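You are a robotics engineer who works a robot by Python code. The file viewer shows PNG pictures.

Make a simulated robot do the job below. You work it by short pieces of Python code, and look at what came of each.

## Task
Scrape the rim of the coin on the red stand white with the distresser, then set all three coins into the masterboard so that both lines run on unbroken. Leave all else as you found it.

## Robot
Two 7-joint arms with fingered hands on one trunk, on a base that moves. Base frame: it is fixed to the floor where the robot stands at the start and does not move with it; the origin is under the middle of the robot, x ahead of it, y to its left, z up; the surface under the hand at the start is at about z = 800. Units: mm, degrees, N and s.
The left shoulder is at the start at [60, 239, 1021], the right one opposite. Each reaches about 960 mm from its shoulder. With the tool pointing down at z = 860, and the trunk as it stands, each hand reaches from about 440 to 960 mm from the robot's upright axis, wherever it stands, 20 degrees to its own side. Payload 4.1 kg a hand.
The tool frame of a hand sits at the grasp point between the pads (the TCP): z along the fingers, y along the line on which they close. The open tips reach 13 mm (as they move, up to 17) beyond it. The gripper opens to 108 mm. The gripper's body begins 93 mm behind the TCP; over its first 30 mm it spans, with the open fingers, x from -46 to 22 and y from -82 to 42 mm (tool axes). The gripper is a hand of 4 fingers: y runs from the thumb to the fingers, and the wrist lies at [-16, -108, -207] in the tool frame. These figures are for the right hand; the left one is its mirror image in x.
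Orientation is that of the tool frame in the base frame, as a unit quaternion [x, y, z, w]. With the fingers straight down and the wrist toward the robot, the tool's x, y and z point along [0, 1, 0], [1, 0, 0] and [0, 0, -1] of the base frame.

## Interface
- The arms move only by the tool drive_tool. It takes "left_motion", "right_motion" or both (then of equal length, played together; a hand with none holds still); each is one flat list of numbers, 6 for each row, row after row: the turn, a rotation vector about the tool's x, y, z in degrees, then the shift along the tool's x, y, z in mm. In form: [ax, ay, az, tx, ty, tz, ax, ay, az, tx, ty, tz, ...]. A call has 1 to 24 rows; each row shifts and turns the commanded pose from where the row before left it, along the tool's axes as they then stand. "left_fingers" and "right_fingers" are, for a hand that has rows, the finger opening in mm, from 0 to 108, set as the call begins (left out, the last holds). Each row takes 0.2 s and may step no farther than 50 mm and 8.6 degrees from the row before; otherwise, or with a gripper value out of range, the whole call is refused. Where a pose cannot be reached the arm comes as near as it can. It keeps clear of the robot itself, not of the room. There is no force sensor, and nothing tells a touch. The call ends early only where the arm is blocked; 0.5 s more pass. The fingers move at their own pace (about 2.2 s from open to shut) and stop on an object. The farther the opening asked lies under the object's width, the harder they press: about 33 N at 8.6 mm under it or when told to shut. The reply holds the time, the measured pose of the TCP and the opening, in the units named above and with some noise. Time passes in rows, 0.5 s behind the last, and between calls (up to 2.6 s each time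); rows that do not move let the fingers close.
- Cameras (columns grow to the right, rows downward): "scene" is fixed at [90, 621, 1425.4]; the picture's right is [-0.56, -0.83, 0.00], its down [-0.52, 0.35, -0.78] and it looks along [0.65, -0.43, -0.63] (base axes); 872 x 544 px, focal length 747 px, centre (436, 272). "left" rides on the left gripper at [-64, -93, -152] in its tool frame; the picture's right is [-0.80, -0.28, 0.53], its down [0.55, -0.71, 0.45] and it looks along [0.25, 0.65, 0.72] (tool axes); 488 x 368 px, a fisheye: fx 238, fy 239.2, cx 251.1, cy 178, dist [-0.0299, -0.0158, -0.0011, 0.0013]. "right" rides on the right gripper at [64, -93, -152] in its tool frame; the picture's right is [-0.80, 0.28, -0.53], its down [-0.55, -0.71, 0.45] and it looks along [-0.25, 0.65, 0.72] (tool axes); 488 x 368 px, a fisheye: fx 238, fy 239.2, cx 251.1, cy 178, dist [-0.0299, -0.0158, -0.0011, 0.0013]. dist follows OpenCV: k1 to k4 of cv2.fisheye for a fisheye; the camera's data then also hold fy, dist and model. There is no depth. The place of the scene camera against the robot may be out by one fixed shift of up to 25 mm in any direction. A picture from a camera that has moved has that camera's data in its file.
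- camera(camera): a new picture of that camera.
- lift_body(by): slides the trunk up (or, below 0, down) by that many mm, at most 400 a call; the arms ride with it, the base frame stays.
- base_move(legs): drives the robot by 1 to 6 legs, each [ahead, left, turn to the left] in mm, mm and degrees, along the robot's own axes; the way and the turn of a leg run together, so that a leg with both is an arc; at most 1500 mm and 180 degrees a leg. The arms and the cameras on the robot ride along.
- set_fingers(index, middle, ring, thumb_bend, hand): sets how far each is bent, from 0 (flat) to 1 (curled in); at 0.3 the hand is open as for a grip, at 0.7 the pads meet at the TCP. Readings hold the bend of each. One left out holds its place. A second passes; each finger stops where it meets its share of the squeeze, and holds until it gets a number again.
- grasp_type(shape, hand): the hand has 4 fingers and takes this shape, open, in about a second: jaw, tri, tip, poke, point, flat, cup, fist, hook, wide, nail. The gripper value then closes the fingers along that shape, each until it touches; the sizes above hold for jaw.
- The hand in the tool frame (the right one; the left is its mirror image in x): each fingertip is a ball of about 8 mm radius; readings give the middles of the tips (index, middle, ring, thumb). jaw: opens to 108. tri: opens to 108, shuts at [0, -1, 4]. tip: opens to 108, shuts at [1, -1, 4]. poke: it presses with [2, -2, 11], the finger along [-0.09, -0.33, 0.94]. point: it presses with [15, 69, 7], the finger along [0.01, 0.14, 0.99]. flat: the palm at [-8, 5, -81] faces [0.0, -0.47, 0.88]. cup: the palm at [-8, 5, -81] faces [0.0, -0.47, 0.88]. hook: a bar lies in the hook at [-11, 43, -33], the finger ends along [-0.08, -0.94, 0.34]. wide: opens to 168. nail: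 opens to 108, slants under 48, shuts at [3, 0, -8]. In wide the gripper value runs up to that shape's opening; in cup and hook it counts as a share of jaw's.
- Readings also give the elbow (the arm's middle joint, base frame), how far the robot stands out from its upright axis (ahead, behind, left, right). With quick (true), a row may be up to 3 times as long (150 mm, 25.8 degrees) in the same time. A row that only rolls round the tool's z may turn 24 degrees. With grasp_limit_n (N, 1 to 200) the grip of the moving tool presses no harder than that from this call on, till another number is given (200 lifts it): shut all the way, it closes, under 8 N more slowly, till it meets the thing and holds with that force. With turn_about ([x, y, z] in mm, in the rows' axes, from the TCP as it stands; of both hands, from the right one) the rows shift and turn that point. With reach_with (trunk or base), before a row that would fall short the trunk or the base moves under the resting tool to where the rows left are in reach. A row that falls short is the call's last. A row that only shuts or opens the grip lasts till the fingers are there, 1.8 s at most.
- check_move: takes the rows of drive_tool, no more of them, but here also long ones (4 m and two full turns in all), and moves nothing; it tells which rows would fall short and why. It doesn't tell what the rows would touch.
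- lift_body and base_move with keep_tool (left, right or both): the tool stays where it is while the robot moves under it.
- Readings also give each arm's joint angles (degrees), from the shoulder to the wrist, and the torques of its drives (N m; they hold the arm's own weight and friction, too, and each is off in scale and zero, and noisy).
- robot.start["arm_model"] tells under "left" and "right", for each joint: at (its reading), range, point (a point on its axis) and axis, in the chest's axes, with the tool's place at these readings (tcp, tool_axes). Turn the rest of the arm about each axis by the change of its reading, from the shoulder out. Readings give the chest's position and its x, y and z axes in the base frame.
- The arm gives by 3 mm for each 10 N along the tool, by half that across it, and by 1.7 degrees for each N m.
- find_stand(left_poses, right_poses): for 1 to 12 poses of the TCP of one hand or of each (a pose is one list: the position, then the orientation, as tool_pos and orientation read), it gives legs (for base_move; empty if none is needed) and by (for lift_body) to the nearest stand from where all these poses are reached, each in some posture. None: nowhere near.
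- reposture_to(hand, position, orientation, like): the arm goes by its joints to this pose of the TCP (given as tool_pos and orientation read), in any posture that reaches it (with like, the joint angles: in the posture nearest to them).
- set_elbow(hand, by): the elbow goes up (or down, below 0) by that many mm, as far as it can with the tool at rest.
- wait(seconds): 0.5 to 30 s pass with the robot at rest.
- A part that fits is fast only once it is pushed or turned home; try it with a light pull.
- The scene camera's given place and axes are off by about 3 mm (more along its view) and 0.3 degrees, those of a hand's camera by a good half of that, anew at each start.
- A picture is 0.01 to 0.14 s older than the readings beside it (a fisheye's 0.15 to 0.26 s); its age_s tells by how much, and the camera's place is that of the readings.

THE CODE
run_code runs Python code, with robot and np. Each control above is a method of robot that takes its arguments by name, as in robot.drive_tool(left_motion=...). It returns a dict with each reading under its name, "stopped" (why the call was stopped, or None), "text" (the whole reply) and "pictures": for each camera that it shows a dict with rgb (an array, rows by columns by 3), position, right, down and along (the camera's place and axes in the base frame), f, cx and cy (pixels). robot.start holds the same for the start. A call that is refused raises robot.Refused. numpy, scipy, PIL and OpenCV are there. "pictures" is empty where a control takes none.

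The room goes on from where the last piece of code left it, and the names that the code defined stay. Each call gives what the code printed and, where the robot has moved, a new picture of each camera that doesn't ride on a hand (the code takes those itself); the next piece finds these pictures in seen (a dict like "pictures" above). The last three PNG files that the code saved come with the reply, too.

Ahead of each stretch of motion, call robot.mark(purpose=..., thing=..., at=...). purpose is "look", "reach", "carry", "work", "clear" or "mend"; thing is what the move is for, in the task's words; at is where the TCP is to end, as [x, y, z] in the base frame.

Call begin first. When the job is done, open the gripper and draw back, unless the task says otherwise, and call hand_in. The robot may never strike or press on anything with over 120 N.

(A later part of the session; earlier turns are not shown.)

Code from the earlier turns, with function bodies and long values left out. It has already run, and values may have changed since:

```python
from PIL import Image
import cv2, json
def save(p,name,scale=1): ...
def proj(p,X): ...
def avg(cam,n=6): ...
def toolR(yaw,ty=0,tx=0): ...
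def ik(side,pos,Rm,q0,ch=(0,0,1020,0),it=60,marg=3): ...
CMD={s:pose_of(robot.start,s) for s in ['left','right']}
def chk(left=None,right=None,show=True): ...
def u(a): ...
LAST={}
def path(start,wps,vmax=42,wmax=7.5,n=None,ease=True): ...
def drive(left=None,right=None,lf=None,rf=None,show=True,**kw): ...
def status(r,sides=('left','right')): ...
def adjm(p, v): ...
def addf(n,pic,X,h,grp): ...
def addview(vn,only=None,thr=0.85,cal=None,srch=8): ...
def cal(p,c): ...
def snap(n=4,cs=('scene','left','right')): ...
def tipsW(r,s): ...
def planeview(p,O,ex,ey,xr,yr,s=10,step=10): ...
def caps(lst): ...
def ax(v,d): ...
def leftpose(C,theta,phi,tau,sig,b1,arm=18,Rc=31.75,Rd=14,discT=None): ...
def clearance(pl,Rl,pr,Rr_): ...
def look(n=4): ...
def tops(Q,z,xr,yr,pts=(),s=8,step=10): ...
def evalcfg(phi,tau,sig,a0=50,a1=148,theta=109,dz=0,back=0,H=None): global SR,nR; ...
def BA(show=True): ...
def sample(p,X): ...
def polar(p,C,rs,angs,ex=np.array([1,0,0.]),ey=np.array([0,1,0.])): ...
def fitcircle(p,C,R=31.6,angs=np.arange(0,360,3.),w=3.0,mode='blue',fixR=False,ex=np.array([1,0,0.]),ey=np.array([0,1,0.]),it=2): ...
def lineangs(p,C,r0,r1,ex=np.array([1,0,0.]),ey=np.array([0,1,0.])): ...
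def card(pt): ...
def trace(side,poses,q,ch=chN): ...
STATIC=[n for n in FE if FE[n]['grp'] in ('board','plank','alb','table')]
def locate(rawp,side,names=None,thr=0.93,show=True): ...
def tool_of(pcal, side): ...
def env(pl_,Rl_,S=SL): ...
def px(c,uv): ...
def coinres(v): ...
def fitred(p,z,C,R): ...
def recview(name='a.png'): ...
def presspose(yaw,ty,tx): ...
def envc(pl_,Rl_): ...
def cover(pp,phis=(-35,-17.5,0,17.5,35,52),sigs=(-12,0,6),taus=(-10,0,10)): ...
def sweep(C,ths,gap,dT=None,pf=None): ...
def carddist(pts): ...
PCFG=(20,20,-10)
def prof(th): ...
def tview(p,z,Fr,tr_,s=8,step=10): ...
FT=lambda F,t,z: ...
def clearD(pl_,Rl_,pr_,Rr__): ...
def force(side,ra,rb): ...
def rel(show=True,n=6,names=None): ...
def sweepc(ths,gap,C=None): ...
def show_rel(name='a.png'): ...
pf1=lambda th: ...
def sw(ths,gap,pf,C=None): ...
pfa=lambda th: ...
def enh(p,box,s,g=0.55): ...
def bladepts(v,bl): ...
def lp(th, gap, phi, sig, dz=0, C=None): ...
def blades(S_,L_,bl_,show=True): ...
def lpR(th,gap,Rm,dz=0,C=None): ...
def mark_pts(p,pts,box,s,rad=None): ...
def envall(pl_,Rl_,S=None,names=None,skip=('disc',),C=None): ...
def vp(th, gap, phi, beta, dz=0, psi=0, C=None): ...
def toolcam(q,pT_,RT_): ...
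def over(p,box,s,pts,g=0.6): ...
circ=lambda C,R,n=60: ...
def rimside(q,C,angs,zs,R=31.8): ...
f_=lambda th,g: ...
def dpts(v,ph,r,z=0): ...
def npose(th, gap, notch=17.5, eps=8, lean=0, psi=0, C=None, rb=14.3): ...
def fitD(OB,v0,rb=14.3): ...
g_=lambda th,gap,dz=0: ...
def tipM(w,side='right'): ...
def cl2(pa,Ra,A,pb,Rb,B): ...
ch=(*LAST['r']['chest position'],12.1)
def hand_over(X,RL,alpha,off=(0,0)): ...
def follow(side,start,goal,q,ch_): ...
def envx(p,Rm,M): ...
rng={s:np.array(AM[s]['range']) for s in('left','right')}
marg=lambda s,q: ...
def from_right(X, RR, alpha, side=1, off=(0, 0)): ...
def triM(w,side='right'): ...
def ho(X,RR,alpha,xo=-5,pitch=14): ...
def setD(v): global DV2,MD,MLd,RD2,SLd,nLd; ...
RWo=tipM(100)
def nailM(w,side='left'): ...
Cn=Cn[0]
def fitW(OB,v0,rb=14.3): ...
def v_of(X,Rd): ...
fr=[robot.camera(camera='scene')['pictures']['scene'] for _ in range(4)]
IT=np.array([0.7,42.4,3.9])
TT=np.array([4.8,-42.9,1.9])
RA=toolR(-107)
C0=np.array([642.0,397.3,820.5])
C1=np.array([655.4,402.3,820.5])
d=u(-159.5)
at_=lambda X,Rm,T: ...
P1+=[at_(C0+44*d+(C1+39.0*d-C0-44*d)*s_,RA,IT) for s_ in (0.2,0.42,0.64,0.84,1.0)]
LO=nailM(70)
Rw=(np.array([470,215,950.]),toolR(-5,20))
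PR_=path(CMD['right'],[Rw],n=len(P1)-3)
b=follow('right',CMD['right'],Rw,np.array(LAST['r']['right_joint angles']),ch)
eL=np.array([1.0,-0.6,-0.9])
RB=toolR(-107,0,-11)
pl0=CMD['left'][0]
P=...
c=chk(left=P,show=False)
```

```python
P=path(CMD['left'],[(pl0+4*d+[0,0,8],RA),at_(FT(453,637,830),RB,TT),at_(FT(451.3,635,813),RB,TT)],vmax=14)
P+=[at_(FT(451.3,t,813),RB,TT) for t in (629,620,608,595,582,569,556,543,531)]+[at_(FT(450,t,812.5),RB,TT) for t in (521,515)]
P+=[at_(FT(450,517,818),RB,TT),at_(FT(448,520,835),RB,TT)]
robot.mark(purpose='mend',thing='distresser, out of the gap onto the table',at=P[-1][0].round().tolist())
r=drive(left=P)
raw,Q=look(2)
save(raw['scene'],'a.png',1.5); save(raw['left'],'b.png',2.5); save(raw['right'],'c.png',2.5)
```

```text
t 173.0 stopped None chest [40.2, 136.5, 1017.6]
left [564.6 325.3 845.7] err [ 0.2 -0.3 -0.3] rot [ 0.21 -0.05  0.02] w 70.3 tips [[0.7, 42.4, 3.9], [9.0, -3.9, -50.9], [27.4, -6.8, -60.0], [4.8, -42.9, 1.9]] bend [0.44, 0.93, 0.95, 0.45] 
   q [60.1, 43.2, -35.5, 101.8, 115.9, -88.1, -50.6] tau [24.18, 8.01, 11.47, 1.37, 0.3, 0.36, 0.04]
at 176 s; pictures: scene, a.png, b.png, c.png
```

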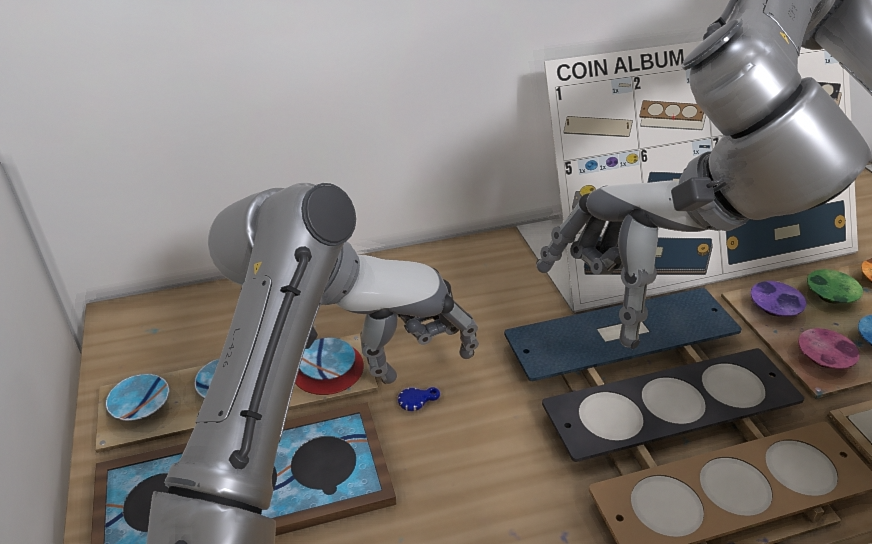

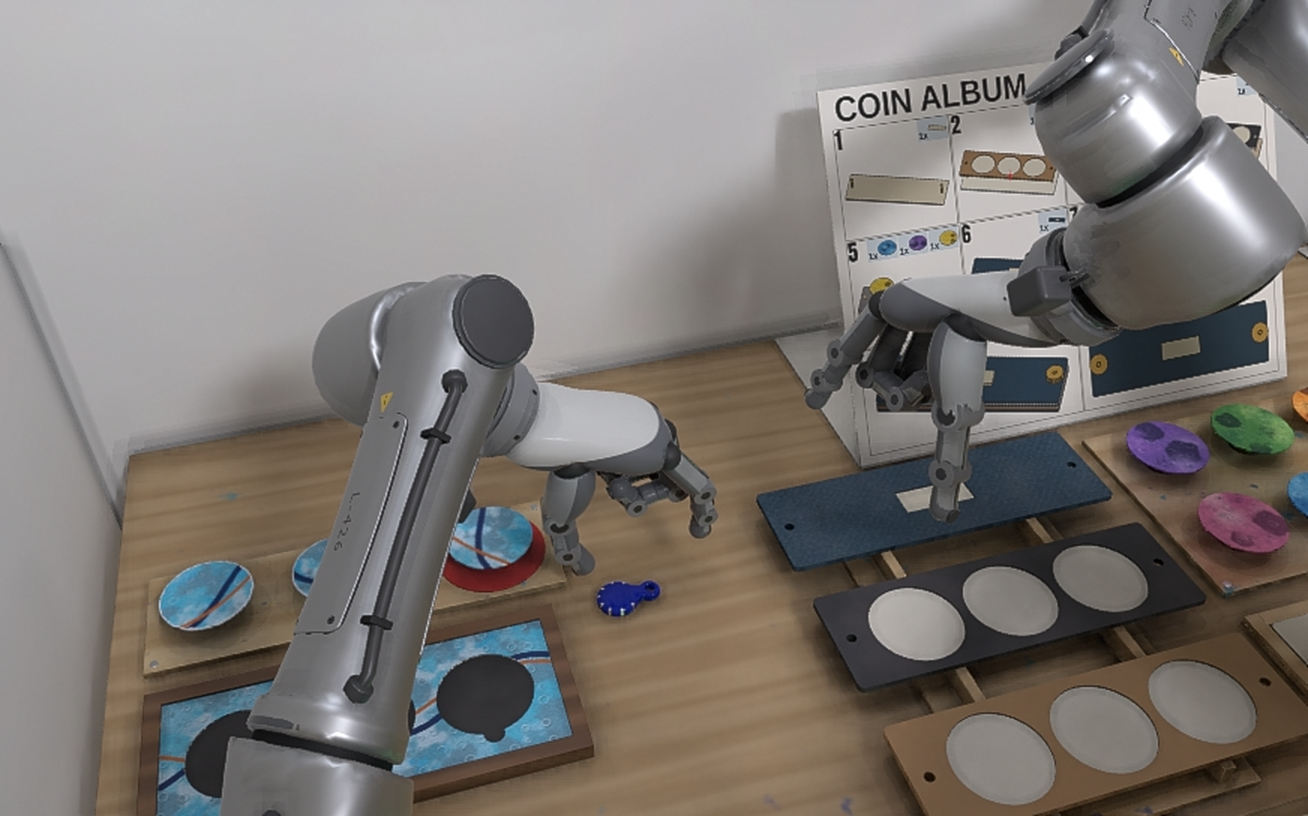

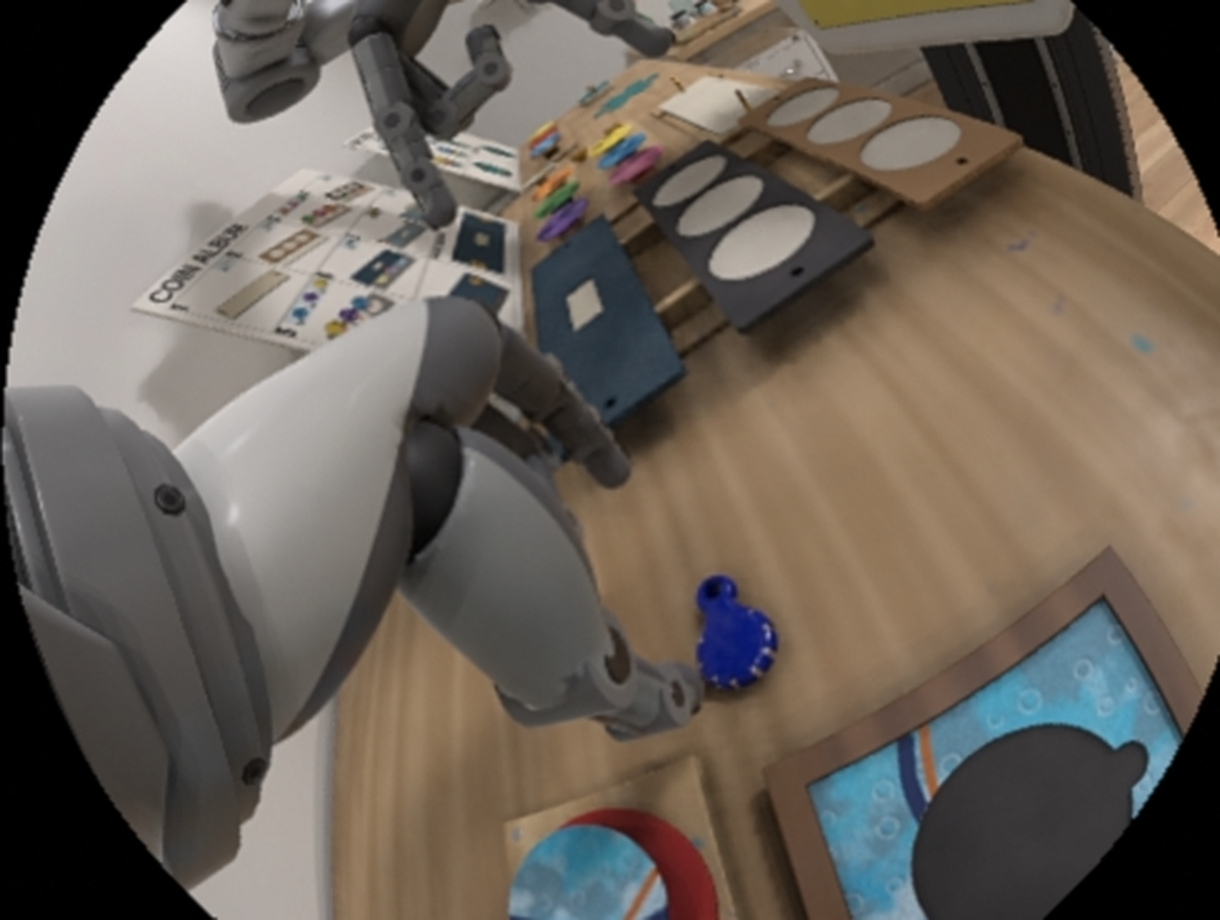

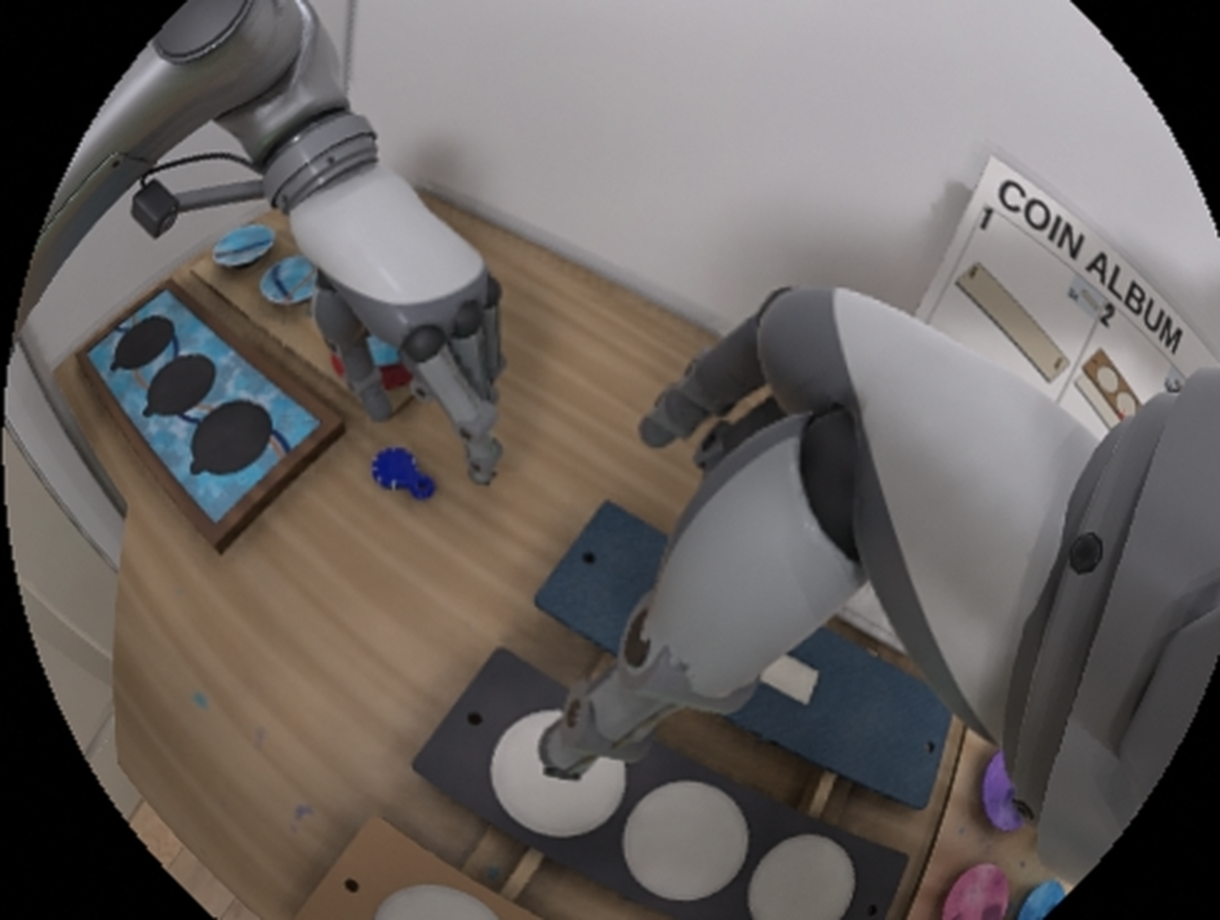

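```python
qL=locate(raw['left'],'left',names=STATIC+['coinM','coinL'],thr=0.9); qS=Q['scene']; qR=locate(raw['right'],'right',names=STATIC+['coinM','coinL'],thr=0.85)
print(fitcircle(qL,(655,402,823.5),R=31.85,fixR=True,w=4),fitcircle(qS,(655,402,823.5),R=31.85,fixR=True,w=4))
Image.fromarray(np.hstack([planeview(q,np.array([0,0,806.5]),np.array([0,-1.,0]),np.array([-1.,0,0]),(-370,-290),(-595,-535),7) for q in (qL,qS,qR)])).save('a.png')
qLn=np.array(LAST['r']['left_joint angles']); ch=(*LAST['r']['chest position'],12.1); qRn=np.array(LAST['r']['right_joint angles'])
for yaw in (-150,-170,-185,-195):
    q=qLn.copy()
    for y_ in np.linspace(-107,yaw,10): q,e,pts=ik('left',np.array([562,322,801.]),toolR(y_),q,ch)
    print(yaw,round(e,1),q.round(),pts[3].round(),pts[5].round())
```

```text
left n 9 rms 0.36 corr [ 0.03  0.12  0.65 -0.14  0.08  0.  ]
right n 14 rms 0.18 corr [ 0.17 -0.14  1.78 -0.06 -0.02 -0.07]
(array([654.22098644, 402.32521326, 823.5       ]), 31.85, np.float64(0.420068326850739), np.int64(93)) (array([653.85426504, 402.84014991, 823.5       ]), 31.85, np.float64(0.3525487834667125), np.int64(105))
-150 0.0 [  68.   33.  -46.   92.  114. -111.  -84.] [399. 571. 942.] [ 664.  362. 1008.]
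-170 0.0 [  77.   34.  -59.   89.  119. -112. -103.] [418. 556. 993.] [ 671.  325. 1008.]
-185 0.0 [  84.   33.  -69.   89.  121. -112. -118.] [ 428.  540. 1031.] [ 668.  296. 1008.]
-195 0.0 [  87.   32.  -75.   90.  121. -112. -127.] [ 433.  530. 1051.] [ 662.  278. 1008.]
at 176 s; pictures: a.png
```

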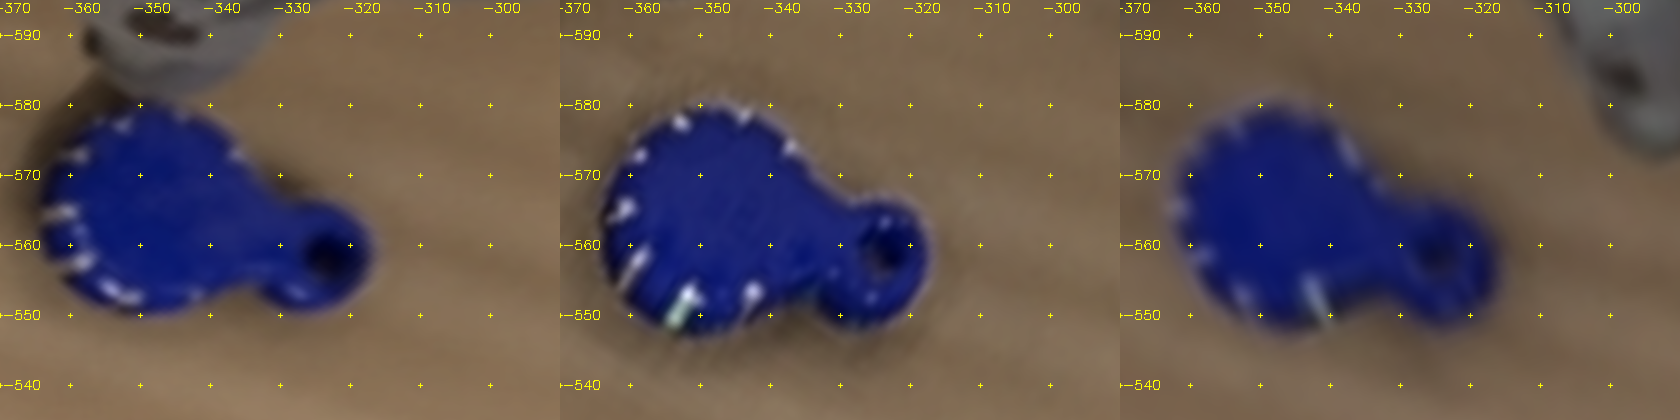

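```python
import inspect
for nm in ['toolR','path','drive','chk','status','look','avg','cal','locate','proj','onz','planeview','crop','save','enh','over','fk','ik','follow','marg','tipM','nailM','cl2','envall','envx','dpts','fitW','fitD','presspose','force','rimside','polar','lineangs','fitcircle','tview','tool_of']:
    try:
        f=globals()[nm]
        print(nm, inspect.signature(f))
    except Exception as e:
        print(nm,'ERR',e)
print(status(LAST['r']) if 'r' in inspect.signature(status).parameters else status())
print(CMD)
```

```text
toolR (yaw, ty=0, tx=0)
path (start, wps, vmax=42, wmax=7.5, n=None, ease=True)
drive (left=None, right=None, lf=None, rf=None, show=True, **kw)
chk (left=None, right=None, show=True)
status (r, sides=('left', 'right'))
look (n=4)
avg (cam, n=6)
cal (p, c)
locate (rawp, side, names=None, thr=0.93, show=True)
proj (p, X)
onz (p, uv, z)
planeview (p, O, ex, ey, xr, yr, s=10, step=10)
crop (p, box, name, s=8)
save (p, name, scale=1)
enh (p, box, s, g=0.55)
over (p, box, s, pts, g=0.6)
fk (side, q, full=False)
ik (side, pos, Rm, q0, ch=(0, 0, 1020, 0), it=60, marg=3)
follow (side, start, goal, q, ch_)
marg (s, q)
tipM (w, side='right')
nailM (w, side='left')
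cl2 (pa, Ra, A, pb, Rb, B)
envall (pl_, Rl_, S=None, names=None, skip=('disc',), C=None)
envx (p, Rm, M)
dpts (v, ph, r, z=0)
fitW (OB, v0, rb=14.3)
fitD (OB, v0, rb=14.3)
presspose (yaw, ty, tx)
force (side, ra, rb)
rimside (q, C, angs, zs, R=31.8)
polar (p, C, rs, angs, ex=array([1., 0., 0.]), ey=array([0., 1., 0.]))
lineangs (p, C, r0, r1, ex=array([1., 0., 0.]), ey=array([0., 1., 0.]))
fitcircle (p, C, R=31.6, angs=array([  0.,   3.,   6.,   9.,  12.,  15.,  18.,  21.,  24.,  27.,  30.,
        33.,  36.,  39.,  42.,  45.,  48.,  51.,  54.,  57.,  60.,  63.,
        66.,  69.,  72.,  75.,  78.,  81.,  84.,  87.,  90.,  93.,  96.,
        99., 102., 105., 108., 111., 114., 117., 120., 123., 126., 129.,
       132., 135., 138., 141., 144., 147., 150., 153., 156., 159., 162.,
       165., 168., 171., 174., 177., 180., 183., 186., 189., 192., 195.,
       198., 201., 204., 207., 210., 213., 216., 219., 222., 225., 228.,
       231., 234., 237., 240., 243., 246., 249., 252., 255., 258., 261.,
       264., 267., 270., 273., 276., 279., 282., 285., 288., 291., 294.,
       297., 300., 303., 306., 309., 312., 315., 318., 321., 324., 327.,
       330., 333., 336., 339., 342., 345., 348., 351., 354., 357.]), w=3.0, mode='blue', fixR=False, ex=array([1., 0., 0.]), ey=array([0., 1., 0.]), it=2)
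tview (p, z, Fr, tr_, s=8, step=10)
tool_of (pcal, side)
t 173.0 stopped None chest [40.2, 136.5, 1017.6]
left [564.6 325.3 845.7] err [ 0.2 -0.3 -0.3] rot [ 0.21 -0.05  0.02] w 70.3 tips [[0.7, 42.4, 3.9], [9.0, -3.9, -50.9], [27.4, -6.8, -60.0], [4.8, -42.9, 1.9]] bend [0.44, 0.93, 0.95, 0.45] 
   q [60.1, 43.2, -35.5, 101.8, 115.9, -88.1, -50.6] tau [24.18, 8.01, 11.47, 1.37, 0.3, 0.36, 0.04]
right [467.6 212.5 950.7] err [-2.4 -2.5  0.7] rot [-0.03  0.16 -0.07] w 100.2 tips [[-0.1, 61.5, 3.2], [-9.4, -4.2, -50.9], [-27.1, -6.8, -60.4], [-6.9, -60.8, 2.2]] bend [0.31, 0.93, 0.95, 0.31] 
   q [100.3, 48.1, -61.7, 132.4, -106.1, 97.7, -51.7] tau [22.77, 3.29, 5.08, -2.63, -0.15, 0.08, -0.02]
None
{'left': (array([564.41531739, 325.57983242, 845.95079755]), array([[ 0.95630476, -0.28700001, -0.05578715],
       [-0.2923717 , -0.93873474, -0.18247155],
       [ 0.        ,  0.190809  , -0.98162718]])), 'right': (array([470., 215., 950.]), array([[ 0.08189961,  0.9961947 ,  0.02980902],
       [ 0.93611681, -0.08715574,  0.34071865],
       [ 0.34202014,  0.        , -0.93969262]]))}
at 176 s; pictures: none, as the robot has not moved
```

```python
ps=robot.camera(camera='scene')['pictures']['scene']
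pl=robot.camera(camera='left')['pictures']['left']
pr=robot.camera(camera='right')['pictures']['right']
from PIL import Image
Image.fromarray(ps['rgb']).resize((1744,1088),Image.LANCZOS).save('s.png')
Image.fromarray(pl['rgb']).resize((1464,1104),Image.LANCZOS).save('l.png')
Image.fromarray(pr['rgb']).resize((1464,1104),Image.LANCZOS).save('r.png')
```

```text
at 179 s; pictures: s.png, l.png, r.png
```

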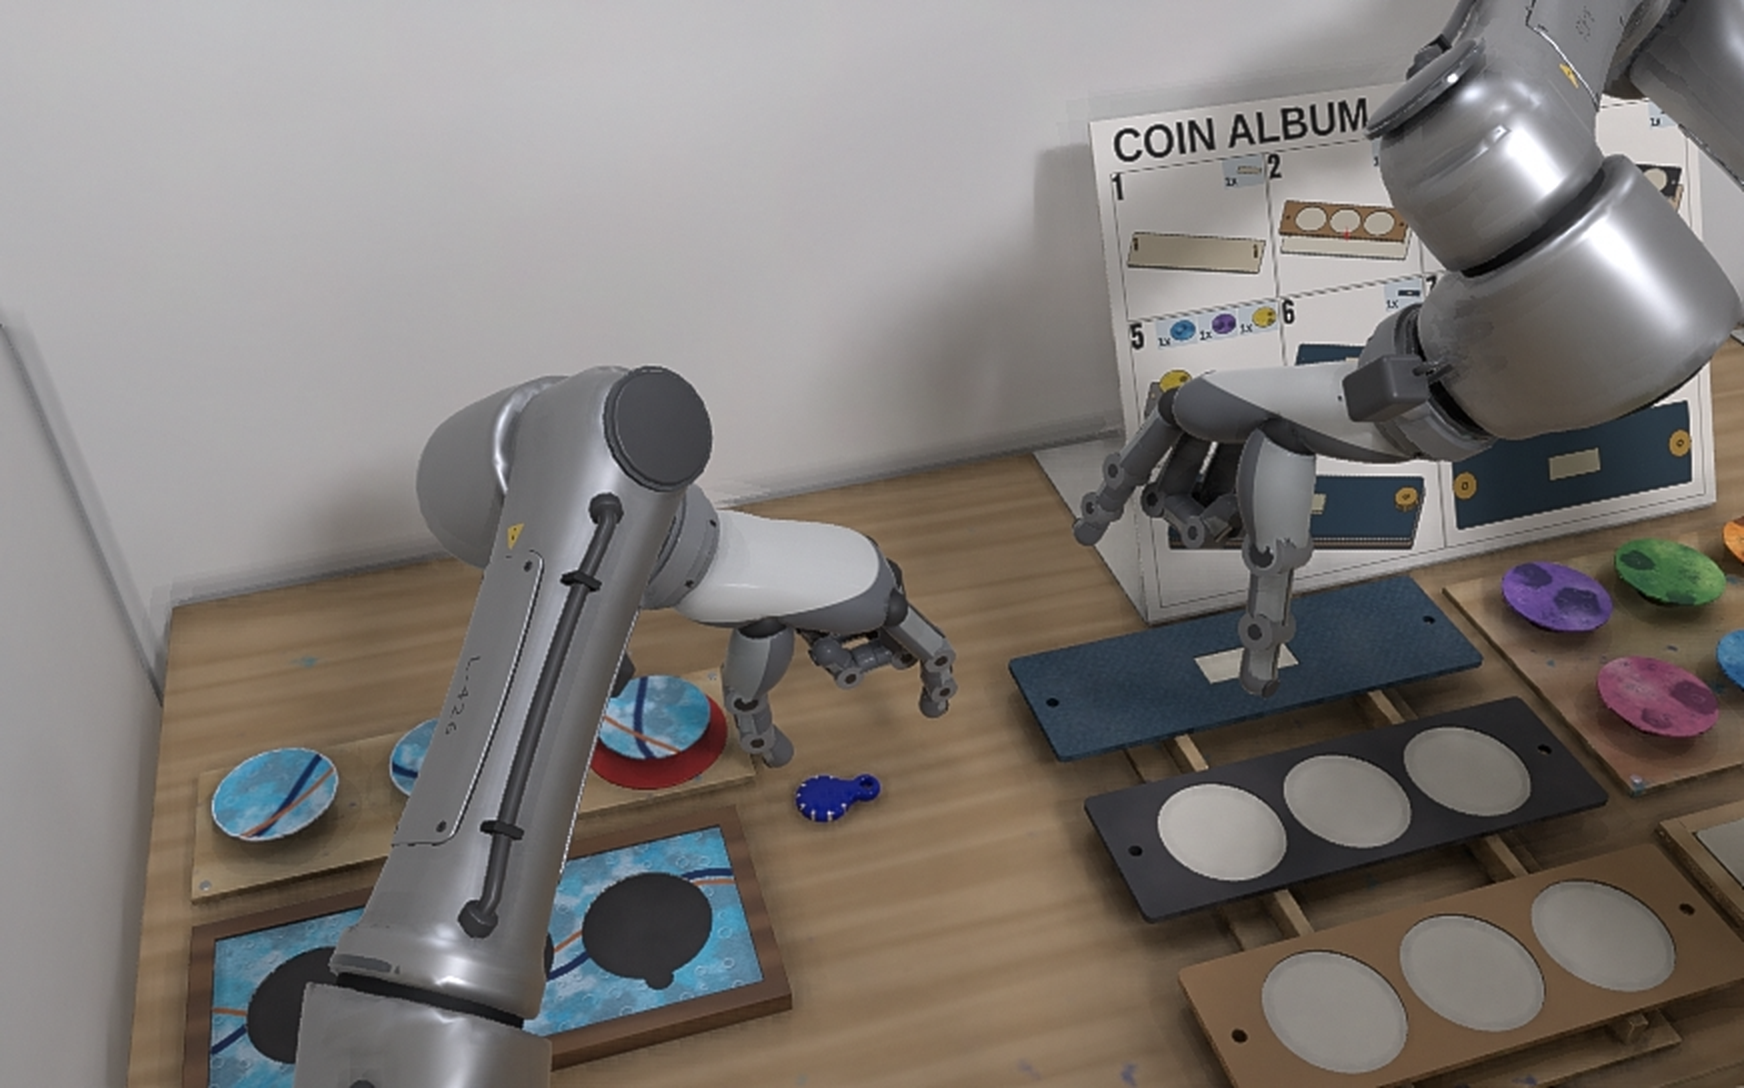

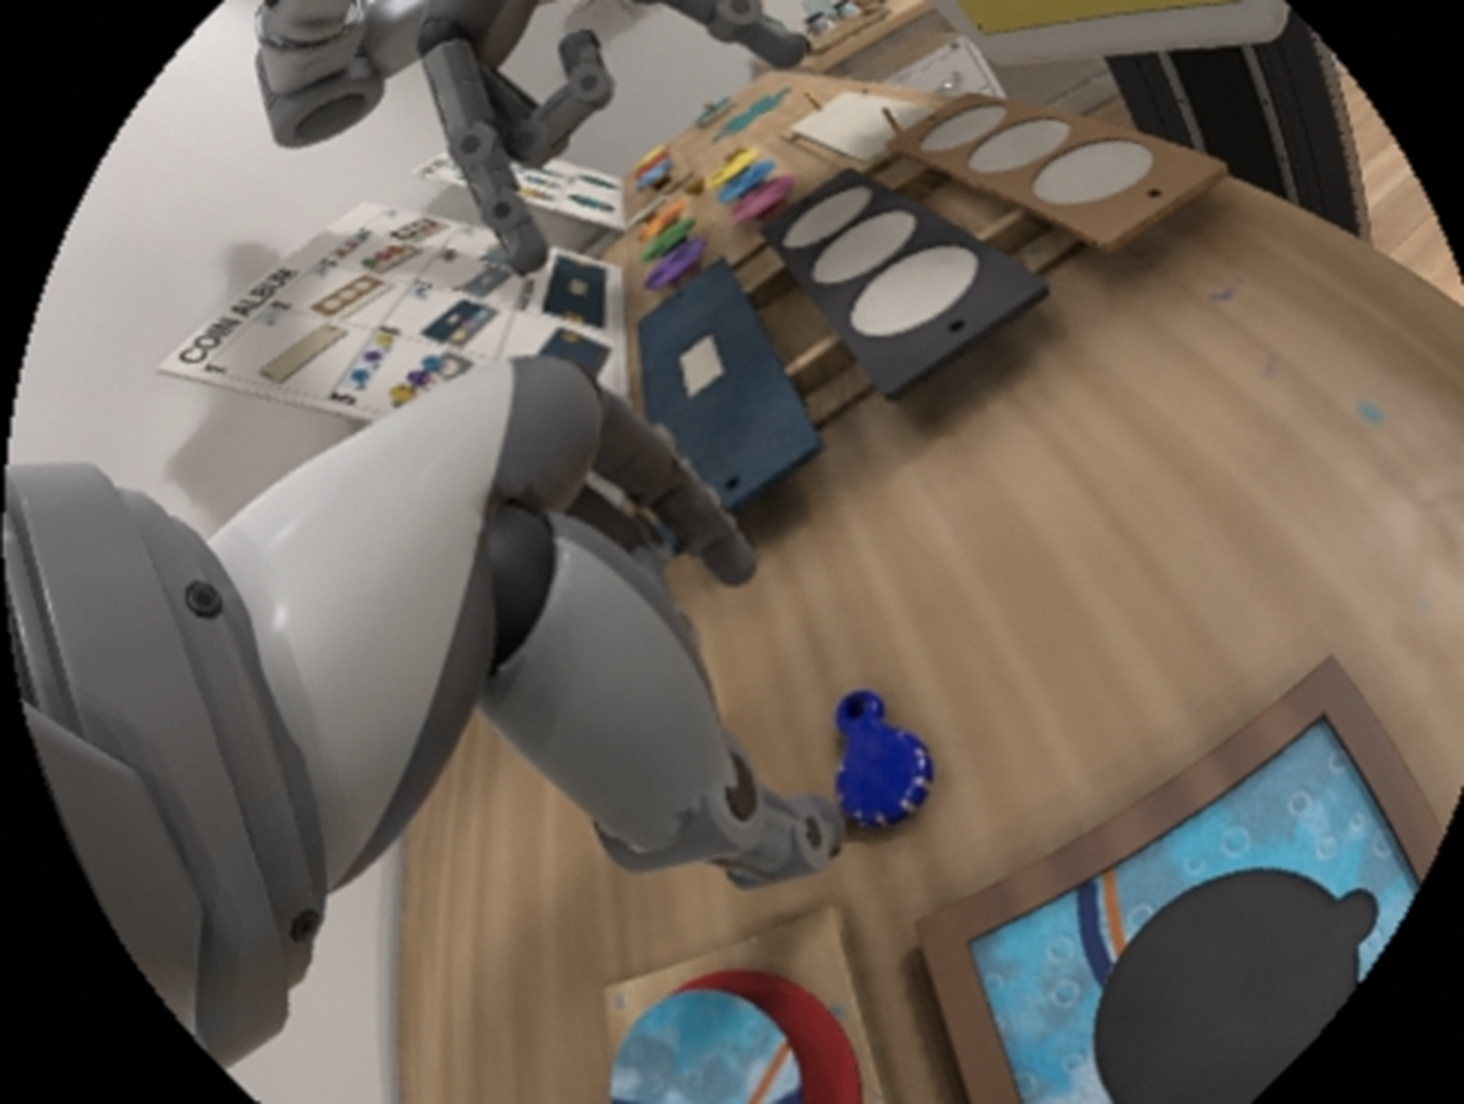

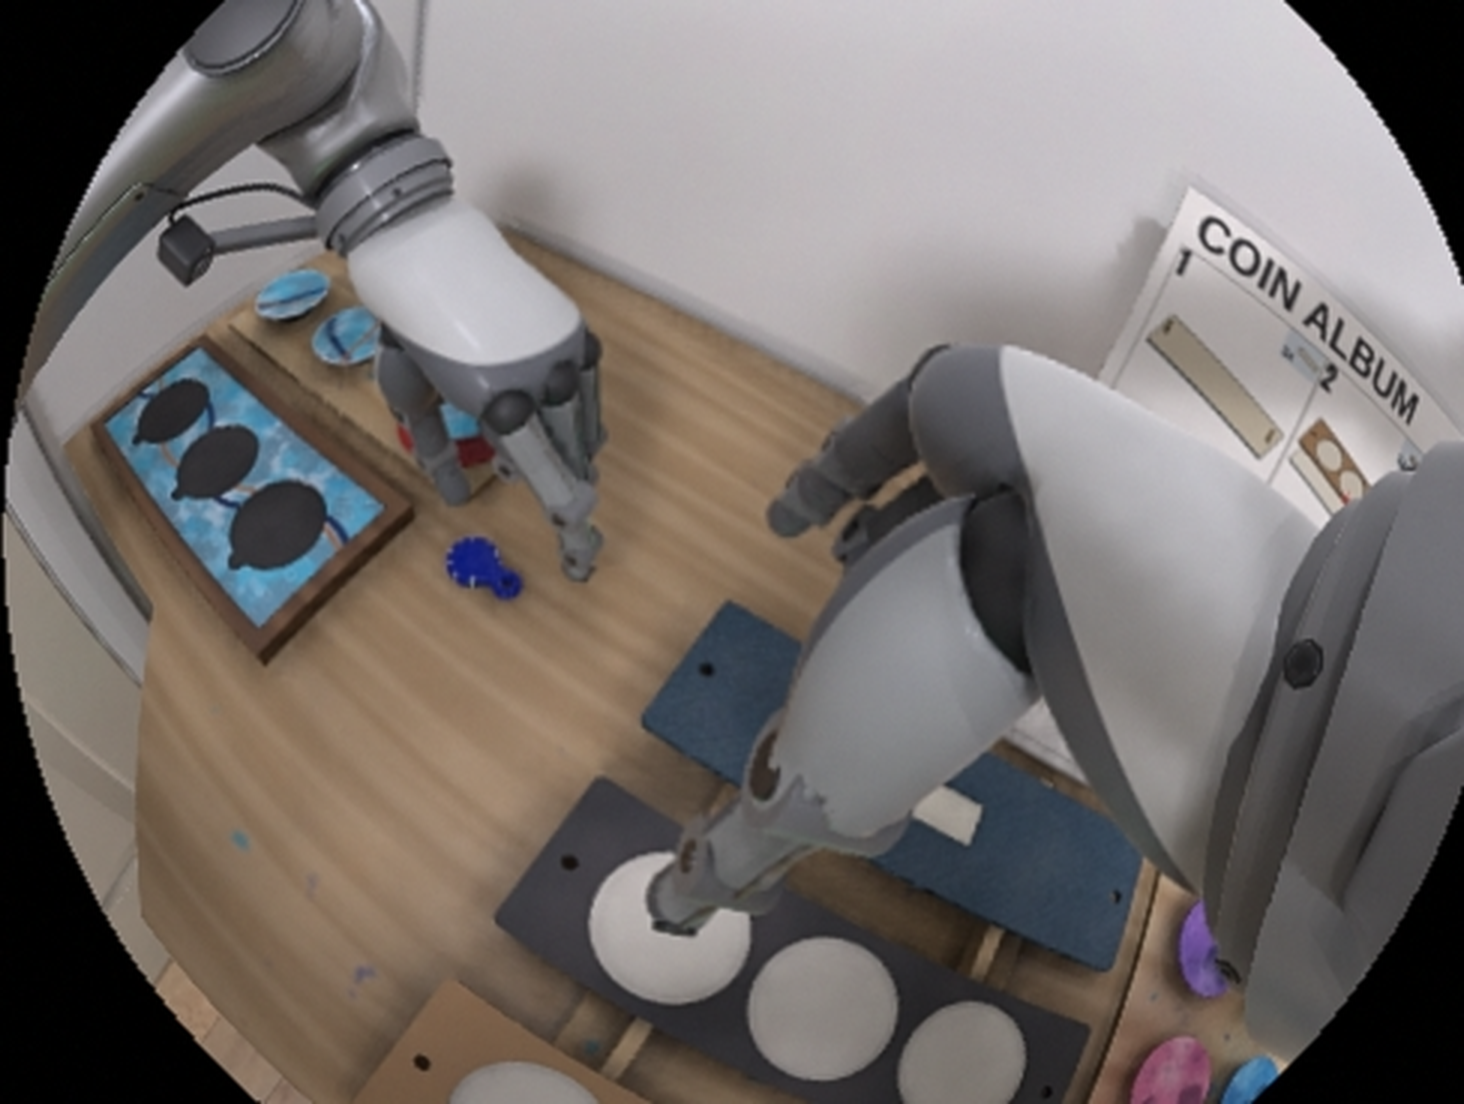

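```python
np.set_printoptions(precision=1,suppress=True,linewidth=160)
m=tipM(10,'right'); print(type(m),len(m)); print(m if not isinstance(m,tuple) else [np.shape(x) for x in m])
m=nailM(30,'left'); print(type(m),len(m)); print(m if not isinstance(m,tuple) else [np.shape(x) for x in m])
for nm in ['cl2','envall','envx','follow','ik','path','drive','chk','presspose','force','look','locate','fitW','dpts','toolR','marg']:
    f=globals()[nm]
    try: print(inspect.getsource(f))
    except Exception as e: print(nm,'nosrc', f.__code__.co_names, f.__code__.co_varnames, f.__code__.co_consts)
print(PCFG, ch, qLn,qRn)
```

```text
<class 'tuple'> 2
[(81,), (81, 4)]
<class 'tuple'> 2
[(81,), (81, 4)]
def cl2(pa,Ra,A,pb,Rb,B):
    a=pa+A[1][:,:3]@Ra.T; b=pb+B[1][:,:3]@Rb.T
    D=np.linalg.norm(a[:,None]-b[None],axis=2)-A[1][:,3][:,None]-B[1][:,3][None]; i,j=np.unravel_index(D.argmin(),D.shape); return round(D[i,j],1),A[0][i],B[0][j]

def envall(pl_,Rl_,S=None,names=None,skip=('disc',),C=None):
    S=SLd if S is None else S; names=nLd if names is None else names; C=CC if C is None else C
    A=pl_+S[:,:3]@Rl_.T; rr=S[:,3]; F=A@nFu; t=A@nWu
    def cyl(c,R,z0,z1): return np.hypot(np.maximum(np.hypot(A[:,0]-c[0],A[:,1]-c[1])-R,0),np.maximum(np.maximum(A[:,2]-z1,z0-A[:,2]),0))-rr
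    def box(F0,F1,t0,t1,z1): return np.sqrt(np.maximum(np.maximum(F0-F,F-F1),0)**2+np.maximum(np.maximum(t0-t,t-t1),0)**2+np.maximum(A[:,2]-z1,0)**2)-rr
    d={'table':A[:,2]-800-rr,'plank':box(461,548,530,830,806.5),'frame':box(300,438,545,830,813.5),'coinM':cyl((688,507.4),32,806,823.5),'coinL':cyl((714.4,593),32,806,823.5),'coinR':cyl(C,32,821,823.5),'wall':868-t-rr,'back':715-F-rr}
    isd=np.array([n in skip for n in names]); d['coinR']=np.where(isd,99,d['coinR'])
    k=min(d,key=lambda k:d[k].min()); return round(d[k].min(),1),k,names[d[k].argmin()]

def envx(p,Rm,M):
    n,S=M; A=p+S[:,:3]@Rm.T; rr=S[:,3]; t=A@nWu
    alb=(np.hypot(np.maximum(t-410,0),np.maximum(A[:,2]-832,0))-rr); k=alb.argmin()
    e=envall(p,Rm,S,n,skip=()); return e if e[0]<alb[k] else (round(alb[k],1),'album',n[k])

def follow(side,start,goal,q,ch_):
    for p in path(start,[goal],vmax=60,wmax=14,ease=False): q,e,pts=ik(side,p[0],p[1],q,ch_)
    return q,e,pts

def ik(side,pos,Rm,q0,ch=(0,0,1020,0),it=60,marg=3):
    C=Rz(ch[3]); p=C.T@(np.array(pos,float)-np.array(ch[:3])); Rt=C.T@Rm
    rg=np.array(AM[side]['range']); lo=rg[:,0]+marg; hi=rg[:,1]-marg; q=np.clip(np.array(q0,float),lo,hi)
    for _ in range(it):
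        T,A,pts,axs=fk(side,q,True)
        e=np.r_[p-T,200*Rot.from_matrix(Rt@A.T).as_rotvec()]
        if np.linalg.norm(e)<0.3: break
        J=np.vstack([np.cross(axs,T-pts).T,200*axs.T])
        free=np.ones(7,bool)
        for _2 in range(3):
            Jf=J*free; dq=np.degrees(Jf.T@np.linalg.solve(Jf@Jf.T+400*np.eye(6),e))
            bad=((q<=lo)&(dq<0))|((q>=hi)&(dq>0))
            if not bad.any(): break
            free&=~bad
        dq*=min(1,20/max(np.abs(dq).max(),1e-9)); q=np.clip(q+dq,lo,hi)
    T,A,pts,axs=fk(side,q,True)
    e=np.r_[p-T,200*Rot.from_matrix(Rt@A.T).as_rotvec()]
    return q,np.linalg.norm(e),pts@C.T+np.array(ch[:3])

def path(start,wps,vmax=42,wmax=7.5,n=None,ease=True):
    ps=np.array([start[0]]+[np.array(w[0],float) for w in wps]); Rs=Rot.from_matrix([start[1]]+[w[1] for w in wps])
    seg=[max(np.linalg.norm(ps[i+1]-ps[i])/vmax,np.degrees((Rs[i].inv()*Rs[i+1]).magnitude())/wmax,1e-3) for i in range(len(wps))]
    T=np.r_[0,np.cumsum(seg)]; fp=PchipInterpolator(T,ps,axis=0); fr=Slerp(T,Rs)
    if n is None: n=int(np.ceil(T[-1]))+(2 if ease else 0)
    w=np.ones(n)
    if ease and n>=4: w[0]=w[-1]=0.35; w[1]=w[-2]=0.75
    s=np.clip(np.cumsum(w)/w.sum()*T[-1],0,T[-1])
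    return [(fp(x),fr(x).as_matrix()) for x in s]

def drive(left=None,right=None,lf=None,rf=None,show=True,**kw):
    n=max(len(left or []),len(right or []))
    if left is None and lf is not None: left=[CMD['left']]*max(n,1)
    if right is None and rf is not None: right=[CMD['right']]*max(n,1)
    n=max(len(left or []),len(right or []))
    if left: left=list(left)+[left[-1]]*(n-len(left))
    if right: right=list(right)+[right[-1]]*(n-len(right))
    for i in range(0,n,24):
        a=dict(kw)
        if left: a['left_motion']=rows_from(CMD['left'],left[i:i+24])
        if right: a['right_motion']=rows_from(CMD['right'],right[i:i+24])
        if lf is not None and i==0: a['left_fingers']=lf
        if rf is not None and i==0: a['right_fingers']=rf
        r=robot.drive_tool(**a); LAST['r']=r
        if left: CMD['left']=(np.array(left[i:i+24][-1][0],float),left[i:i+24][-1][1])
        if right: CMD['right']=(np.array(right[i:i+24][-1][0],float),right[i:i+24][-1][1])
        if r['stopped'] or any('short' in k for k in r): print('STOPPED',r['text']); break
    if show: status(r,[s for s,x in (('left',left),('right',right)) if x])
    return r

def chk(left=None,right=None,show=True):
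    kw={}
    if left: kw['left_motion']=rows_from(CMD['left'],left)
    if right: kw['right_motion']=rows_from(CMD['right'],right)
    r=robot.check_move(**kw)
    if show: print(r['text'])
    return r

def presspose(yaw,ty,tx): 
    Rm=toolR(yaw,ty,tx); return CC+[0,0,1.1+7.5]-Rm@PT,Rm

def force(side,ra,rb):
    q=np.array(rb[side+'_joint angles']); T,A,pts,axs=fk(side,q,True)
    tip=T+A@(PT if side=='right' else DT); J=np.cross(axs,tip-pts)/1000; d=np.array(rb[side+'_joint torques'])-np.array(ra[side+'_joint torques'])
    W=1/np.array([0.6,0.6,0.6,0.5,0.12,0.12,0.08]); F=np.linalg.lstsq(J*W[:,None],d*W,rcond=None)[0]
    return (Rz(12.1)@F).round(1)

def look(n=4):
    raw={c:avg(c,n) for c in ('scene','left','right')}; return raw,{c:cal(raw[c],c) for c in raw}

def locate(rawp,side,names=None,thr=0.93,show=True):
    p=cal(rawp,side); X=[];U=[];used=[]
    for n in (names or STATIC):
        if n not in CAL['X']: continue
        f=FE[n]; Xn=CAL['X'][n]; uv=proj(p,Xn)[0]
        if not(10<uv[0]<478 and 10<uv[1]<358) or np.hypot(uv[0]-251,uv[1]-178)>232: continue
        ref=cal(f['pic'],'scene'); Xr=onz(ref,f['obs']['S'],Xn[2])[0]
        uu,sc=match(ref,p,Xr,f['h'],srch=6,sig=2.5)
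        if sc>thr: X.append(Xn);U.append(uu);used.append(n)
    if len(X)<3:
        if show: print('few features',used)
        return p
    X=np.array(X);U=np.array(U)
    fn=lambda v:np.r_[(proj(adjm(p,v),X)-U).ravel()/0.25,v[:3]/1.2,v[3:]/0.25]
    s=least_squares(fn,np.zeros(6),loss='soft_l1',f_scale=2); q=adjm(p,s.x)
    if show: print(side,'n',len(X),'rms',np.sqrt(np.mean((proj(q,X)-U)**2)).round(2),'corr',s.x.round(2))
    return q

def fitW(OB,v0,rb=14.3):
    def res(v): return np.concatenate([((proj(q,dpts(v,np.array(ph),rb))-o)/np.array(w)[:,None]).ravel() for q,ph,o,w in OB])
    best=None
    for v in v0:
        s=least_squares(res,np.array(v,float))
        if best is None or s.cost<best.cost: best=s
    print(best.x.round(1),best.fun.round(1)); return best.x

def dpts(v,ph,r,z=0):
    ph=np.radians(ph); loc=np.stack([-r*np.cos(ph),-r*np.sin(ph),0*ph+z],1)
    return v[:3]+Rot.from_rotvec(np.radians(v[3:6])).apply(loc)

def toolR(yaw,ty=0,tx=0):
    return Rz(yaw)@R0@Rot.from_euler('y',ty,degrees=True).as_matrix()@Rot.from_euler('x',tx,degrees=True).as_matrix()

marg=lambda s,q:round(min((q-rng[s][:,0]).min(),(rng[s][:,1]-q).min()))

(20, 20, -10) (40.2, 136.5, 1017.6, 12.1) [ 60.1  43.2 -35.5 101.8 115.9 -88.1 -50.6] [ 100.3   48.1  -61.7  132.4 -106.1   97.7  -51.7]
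at 179 s; pictures: none, as the robot has not moved
```

```python
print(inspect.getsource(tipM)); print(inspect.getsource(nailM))
n_,S_=tipM(8,'right')
for nm in dict.fromkeys(n_): print(nm, S_[n_==nm][[0,-1]].tolist(), (n_==nm).sum())
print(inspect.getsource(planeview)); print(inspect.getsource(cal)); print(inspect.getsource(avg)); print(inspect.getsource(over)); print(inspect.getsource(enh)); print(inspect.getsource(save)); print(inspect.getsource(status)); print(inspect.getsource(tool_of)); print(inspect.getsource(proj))
print(rng)
```

```text
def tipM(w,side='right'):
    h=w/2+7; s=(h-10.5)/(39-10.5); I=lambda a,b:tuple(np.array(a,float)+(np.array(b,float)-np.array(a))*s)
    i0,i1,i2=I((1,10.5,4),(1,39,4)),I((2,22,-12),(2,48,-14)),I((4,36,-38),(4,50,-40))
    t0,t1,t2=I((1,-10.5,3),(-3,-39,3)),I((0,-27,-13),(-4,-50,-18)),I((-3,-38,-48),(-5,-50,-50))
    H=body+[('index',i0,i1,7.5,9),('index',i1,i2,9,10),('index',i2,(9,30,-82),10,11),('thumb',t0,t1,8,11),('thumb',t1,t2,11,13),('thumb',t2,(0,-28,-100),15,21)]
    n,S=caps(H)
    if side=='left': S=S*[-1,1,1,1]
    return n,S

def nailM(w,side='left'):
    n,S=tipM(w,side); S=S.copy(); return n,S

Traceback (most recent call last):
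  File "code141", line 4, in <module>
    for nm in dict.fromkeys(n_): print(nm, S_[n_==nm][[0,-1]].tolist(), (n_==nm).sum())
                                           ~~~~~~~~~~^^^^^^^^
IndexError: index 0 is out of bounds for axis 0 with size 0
at 179 s; pictures: none, as the robot has not moved
```

```python
raw,Q=look(3)
Q['left']=locate(raw['left'],'left'); Q['right']=locate(raw['right'],'right')
ex=np.array([1.,0,0]);ey=np.array([0,-1.,0])
ims=[]
for c in ('scene','left','right'):
    row=[]
    for z in (806.5,800):
        im=planeview(Q[c],np.array([564.7,348.5,z]),ex,ey,(-25,25),(-25,40),s=10,step=5)
        im=(np.clip(im/255.,0,1)**0.6*255).astype(np.uint8)
        cv2.circle(im,(250,250),150,(0,255,0),1)
        row.append(im)
    ims.append(np.vstack(row))
Image.fromarray(np.hstack(ims)).save('a.png')
uv=proj(Q['left'],[564.7,345,803])[0].astype(int); a=enh(Q['left'],(uv[0]-30,uv[1]-30,uv[0]+30,uv[1]+30),12)
uv=proj(Q['scene'],[564.7,345,803])[0].astype(int); b=enh(Q['scene'],(uv[0]-30,uv[1]-30,uv[0]+30,uv[1]+30),12)
Image.fromarray(np.hstack([a,b])).save('b.png')
```

```text
left n 8 rms 0.33 corr [ 0.1 -0.4  0.4 -0.2  0.   0.1]
right n 11 rms 0.19 corr [ 0.1 -0.1  1.8 -0.1 -0.  -0.1]
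at 184 s; pictures: a.png, b.png
```

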